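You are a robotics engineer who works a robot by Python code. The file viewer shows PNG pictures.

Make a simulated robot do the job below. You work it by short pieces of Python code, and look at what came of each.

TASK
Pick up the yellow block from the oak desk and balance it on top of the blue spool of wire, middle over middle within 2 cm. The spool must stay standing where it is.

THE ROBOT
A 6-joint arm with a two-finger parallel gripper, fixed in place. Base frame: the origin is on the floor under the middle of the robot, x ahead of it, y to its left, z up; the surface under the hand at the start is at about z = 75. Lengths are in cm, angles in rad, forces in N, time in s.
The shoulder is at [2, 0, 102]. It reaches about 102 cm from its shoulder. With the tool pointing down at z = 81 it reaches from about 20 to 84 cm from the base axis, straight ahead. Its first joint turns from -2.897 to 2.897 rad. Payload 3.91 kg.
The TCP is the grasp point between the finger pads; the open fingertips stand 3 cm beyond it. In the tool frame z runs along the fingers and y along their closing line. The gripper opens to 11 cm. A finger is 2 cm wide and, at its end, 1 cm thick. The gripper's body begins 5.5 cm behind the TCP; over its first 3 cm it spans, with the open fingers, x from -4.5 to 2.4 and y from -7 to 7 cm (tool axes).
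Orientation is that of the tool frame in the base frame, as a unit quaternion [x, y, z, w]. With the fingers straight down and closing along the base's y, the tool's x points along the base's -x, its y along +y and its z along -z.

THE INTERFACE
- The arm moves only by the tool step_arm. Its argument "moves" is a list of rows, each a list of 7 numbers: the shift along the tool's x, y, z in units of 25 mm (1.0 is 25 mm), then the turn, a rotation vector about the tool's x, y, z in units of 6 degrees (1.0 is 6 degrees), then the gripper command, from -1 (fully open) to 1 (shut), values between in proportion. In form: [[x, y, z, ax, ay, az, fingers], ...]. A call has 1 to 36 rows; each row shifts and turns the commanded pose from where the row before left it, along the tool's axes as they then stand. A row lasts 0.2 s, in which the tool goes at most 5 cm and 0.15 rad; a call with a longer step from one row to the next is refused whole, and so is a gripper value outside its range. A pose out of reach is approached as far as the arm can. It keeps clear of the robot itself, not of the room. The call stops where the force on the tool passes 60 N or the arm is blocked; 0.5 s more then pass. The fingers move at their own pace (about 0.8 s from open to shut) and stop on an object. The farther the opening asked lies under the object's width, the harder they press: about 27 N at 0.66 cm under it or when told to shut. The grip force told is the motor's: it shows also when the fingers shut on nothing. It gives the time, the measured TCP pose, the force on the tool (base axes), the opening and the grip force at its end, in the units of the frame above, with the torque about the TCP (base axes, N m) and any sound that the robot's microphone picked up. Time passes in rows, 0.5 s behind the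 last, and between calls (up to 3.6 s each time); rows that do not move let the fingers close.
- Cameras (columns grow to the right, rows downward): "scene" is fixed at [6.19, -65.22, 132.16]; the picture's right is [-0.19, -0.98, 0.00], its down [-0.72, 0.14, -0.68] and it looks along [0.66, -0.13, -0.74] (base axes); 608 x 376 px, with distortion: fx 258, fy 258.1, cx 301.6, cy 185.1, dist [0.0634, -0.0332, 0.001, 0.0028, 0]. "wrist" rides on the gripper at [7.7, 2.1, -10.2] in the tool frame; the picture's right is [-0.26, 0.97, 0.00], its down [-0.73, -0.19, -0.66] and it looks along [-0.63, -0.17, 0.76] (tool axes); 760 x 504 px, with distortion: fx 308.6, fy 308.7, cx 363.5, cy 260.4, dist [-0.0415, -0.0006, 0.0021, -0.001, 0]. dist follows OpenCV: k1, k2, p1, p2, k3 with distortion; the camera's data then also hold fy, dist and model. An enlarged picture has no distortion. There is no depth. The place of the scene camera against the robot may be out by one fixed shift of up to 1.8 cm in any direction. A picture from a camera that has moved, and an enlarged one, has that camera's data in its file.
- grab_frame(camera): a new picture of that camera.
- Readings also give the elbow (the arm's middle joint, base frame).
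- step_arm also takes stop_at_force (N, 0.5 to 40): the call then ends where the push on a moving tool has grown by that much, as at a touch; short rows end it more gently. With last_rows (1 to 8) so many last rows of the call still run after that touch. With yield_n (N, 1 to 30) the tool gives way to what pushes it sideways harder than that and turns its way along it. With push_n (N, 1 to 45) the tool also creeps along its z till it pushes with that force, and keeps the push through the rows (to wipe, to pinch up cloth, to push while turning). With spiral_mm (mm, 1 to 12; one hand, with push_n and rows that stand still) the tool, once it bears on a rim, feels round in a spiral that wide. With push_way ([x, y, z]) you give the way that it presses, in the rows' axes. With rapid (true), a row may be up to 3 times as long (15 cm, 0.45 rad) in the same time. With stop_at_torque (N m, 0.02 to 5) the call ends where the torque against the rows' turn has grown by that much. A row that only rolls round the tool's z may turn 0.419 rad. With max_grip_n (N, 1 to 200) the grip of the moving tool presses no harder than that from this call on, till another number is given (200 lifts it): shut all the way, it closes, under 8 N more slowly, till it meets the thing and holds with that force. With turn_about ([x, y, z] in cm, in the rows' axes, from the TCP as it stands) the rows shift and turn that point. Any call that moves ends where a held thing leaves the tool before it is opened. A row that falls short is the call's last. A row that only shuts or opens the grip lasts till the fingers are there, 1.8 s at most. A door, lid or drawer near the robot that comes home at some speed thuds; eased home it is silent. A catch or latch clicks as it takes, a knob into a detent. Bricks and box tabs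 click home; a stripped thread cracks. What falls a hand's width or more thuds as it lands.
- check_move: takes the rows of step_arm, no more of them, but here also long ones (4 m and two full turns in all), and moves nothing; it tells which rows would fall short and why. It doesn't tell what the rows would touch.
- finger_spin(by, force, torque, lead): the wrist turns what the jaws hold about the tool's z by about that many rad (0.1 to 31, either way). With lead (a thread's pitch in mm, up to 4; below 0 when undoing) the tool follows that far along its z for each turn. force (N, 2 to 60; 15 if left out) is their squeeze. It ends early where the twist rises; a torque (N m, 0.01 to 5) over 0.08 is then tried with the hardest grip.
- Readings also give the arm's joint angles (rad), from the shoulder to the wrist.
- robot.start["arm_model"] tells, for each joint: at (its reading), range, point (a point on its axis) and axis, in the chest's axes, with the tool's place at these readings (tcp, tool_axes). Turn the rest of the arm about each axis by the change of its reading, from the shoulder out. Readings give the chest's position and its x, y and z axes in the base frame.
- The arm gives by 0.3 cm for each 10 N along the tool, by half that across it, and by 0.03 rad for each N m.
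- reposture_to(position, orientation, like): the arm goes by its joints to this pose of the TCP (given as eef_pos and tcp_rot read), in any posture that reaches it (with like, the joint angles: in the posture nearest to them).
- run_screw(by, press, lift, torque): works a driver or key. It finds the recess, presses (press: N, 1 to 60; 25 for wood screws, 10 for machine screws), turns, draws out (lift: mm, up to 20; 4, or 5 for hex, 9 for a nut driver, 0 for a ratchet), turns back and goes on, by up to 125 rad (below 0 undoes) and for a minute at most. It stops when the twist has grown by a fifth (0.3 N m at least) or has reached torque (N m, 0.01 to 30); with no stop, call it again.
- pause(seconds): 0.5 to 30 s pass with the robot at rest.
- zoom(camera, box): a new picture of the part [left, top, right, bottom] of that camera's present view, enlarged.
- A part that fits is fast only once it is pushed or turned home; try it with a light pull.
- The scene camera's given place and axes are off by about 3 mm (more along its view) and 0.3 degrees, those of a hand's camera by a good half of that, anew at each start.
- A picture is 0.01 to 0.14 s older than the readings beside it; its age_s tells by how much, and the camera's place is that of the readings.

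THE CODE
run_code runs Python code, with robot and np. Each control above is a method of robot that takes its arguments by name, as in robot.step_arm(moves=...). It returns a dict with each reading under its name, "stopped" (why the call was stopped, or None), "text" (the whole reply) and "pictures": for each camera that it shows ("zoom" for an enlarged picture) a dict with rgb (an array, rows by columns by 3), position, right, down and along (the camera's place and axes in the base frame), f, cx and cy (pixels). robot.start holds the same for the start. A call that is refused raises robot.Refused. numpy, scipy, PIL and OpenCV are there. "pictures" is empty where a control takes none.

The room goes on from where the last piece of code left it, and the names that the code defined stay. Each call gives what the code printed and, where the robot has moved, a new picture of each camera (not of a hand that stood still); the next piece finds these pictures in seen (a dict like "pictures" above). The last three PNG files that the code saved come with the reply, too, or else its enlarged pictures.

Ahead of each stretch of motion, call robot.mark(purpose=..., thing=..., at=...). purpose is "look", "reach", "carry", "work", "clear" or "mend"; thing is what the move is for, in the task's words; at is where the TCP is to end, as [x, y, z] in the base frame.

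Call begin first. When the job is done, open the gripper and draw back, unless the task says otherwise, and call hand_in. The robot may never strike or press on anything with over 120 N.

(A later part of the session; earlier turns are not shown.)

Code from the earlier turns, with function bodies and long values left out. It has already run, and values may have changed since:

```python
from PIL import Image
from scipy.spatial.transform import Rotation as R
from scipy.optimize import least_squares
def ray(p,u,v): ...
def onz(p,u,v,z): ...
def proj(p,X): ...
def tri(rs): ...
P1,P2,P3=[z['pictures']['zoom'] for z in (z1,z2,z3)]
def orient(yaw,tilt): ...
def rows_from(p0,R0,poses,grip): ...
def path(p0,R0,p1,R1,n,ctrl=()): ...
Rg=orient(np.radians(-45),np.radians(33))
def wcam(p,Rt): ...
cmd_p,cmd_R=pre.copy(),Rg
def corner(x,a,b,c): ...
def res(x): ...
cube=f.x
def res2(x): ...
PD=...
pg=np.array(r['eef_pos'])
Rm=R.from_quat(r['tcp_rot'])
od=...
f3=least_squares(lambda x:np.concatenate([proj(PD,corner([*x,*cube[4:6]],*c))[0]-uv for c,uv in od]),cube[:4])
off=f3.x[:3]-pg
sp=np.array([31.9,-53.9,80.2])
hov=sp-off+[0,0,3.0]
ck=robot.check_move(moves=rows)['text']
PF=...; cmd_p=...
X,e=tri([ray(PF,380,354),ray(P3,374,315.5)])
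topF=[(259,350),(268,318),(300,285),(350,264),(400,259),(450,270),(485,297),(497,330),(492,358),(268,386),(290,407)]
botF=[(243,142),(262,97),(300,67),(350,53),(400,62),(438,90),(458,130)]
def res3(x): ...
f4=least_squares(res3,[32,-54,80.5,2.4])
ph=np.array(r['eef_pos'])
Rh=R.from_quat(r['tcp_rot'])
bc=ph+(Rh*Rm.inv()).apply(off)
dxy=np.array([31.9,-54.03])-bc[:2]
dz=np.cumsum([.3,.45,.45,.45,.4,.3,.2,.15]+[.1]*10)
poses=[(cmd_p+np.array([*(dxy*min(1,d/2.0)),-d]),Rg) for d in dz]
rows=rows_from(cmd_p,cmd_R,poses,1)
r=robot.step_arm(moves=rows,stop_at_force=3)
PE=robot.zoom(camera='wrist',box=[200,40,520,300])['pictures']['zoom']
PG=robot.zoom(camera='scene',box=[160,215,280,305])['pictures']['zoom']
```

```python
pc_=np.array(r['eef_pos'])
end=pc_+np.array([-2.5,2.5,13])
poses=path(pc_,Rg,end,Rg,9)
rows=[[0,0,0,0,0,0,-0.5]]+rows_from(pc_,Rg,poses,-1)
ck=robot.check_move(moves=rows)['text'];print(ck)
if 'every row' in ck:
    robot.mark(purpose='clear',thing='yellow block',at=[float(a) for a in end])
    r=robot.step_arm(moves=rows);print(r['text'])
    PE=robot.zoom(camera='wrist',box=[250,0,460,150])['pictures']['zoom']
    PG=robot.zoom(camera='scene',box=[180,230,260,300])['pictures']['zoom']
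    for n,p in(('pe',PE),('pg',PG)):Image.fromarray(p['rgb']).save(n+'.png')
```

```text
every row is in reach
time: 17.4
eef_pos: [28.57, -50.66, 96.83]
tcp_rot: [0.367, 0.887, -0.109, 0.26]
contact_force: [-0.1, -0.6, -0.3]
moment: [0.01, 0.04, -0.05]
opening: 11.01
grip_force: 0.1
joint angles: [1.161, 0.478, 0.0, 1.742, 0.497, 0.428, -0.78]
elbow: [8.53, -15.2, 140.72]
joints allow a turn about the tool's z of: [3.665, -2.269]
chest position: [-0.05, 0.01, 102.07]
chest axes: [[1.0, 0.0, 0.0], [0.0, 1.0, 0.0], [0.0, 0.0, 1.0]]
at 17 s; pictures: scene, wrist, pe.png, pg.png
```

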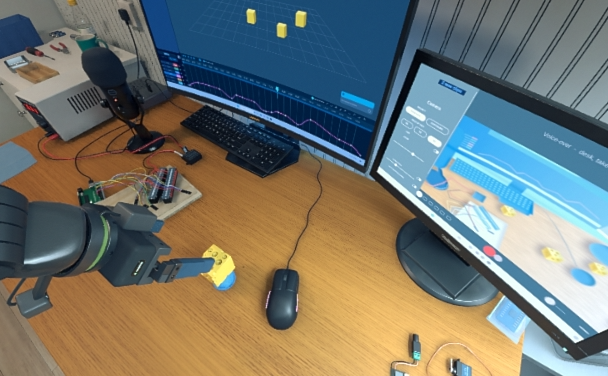

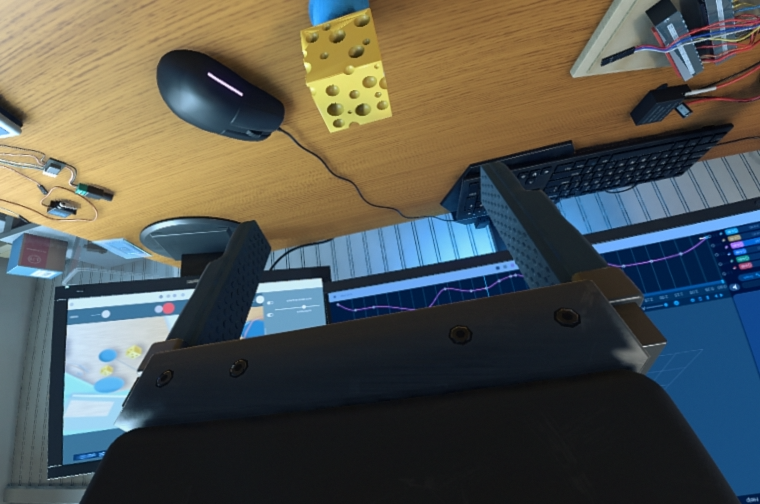

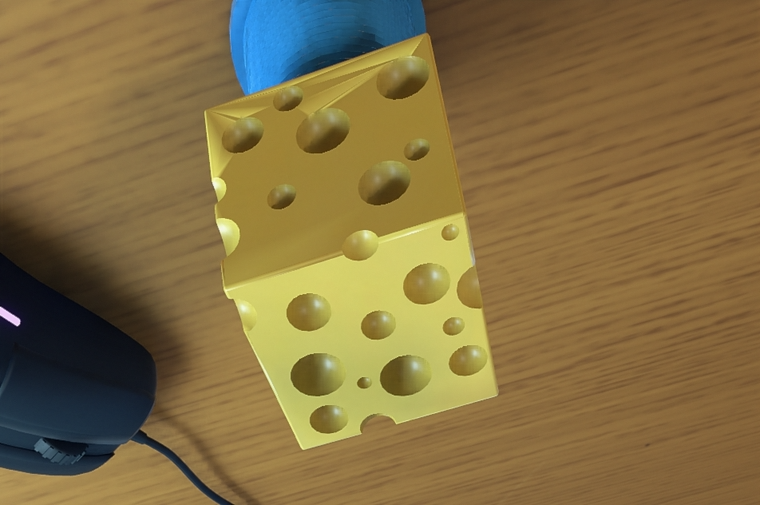

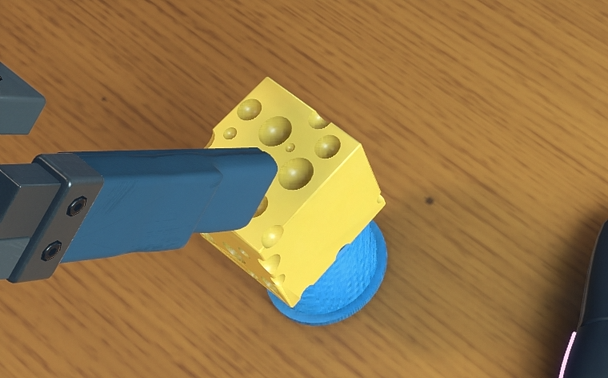

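```python
oe=[((-1,1,0),(428,33)),((-1,-1,0),(205,111)),((-1,1,1),(465,212)),((-1,-1,1),(224,291)),((1,1,1),(498,395)),((1,-1,1),(302,450))]
f5=least_squares(lambda x:np.concatenate([proj(PE,corner([*x,*cube[4:6]],*c))[0]-uv for c,uv in oe]),[32,-54,80,-.78]);print(f5.x.round(2),f5.fun.round(1))
print('offset',np.linalg.norm(f5.x[:2]-f4.x[:2]),np.linalg.norm(f5.x[:2]-X[:2]))
Pn=robot.zoom(camera='scene',box=[190,243,254,307])['pictures']['zoom']
Image.fromarray(np.vstack([P2['rgb'],Pn['rgb']])).save('cmp.png')
```

```text
[ 31.74 -54.12  79.95  -0.78] [ 0.5  0.7 -0.8  1.2  0.1  0.4 -1.2 -2.2  1.  -0.   0.6 -0. ]
offset 0.23402096599327513 0.2541544283742471
at 17 s; pictures: cmp.png
```

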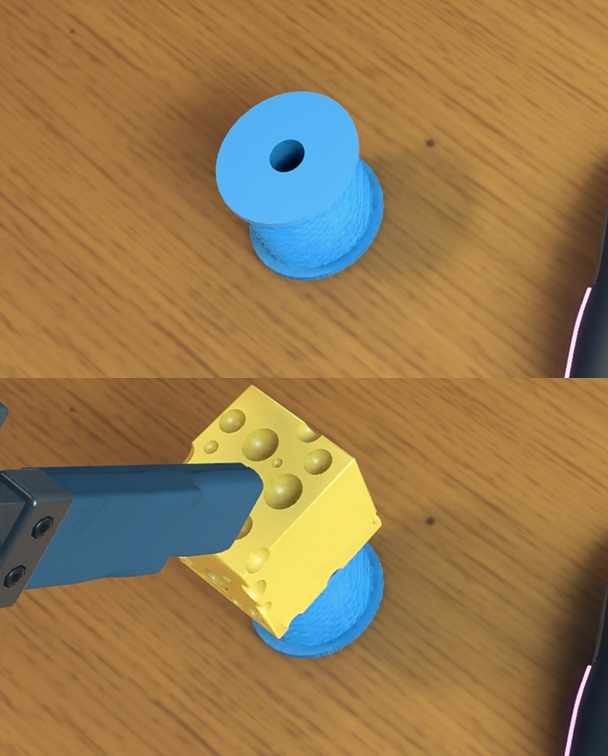

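Request:
hand_in()

```text
Handed in.
```

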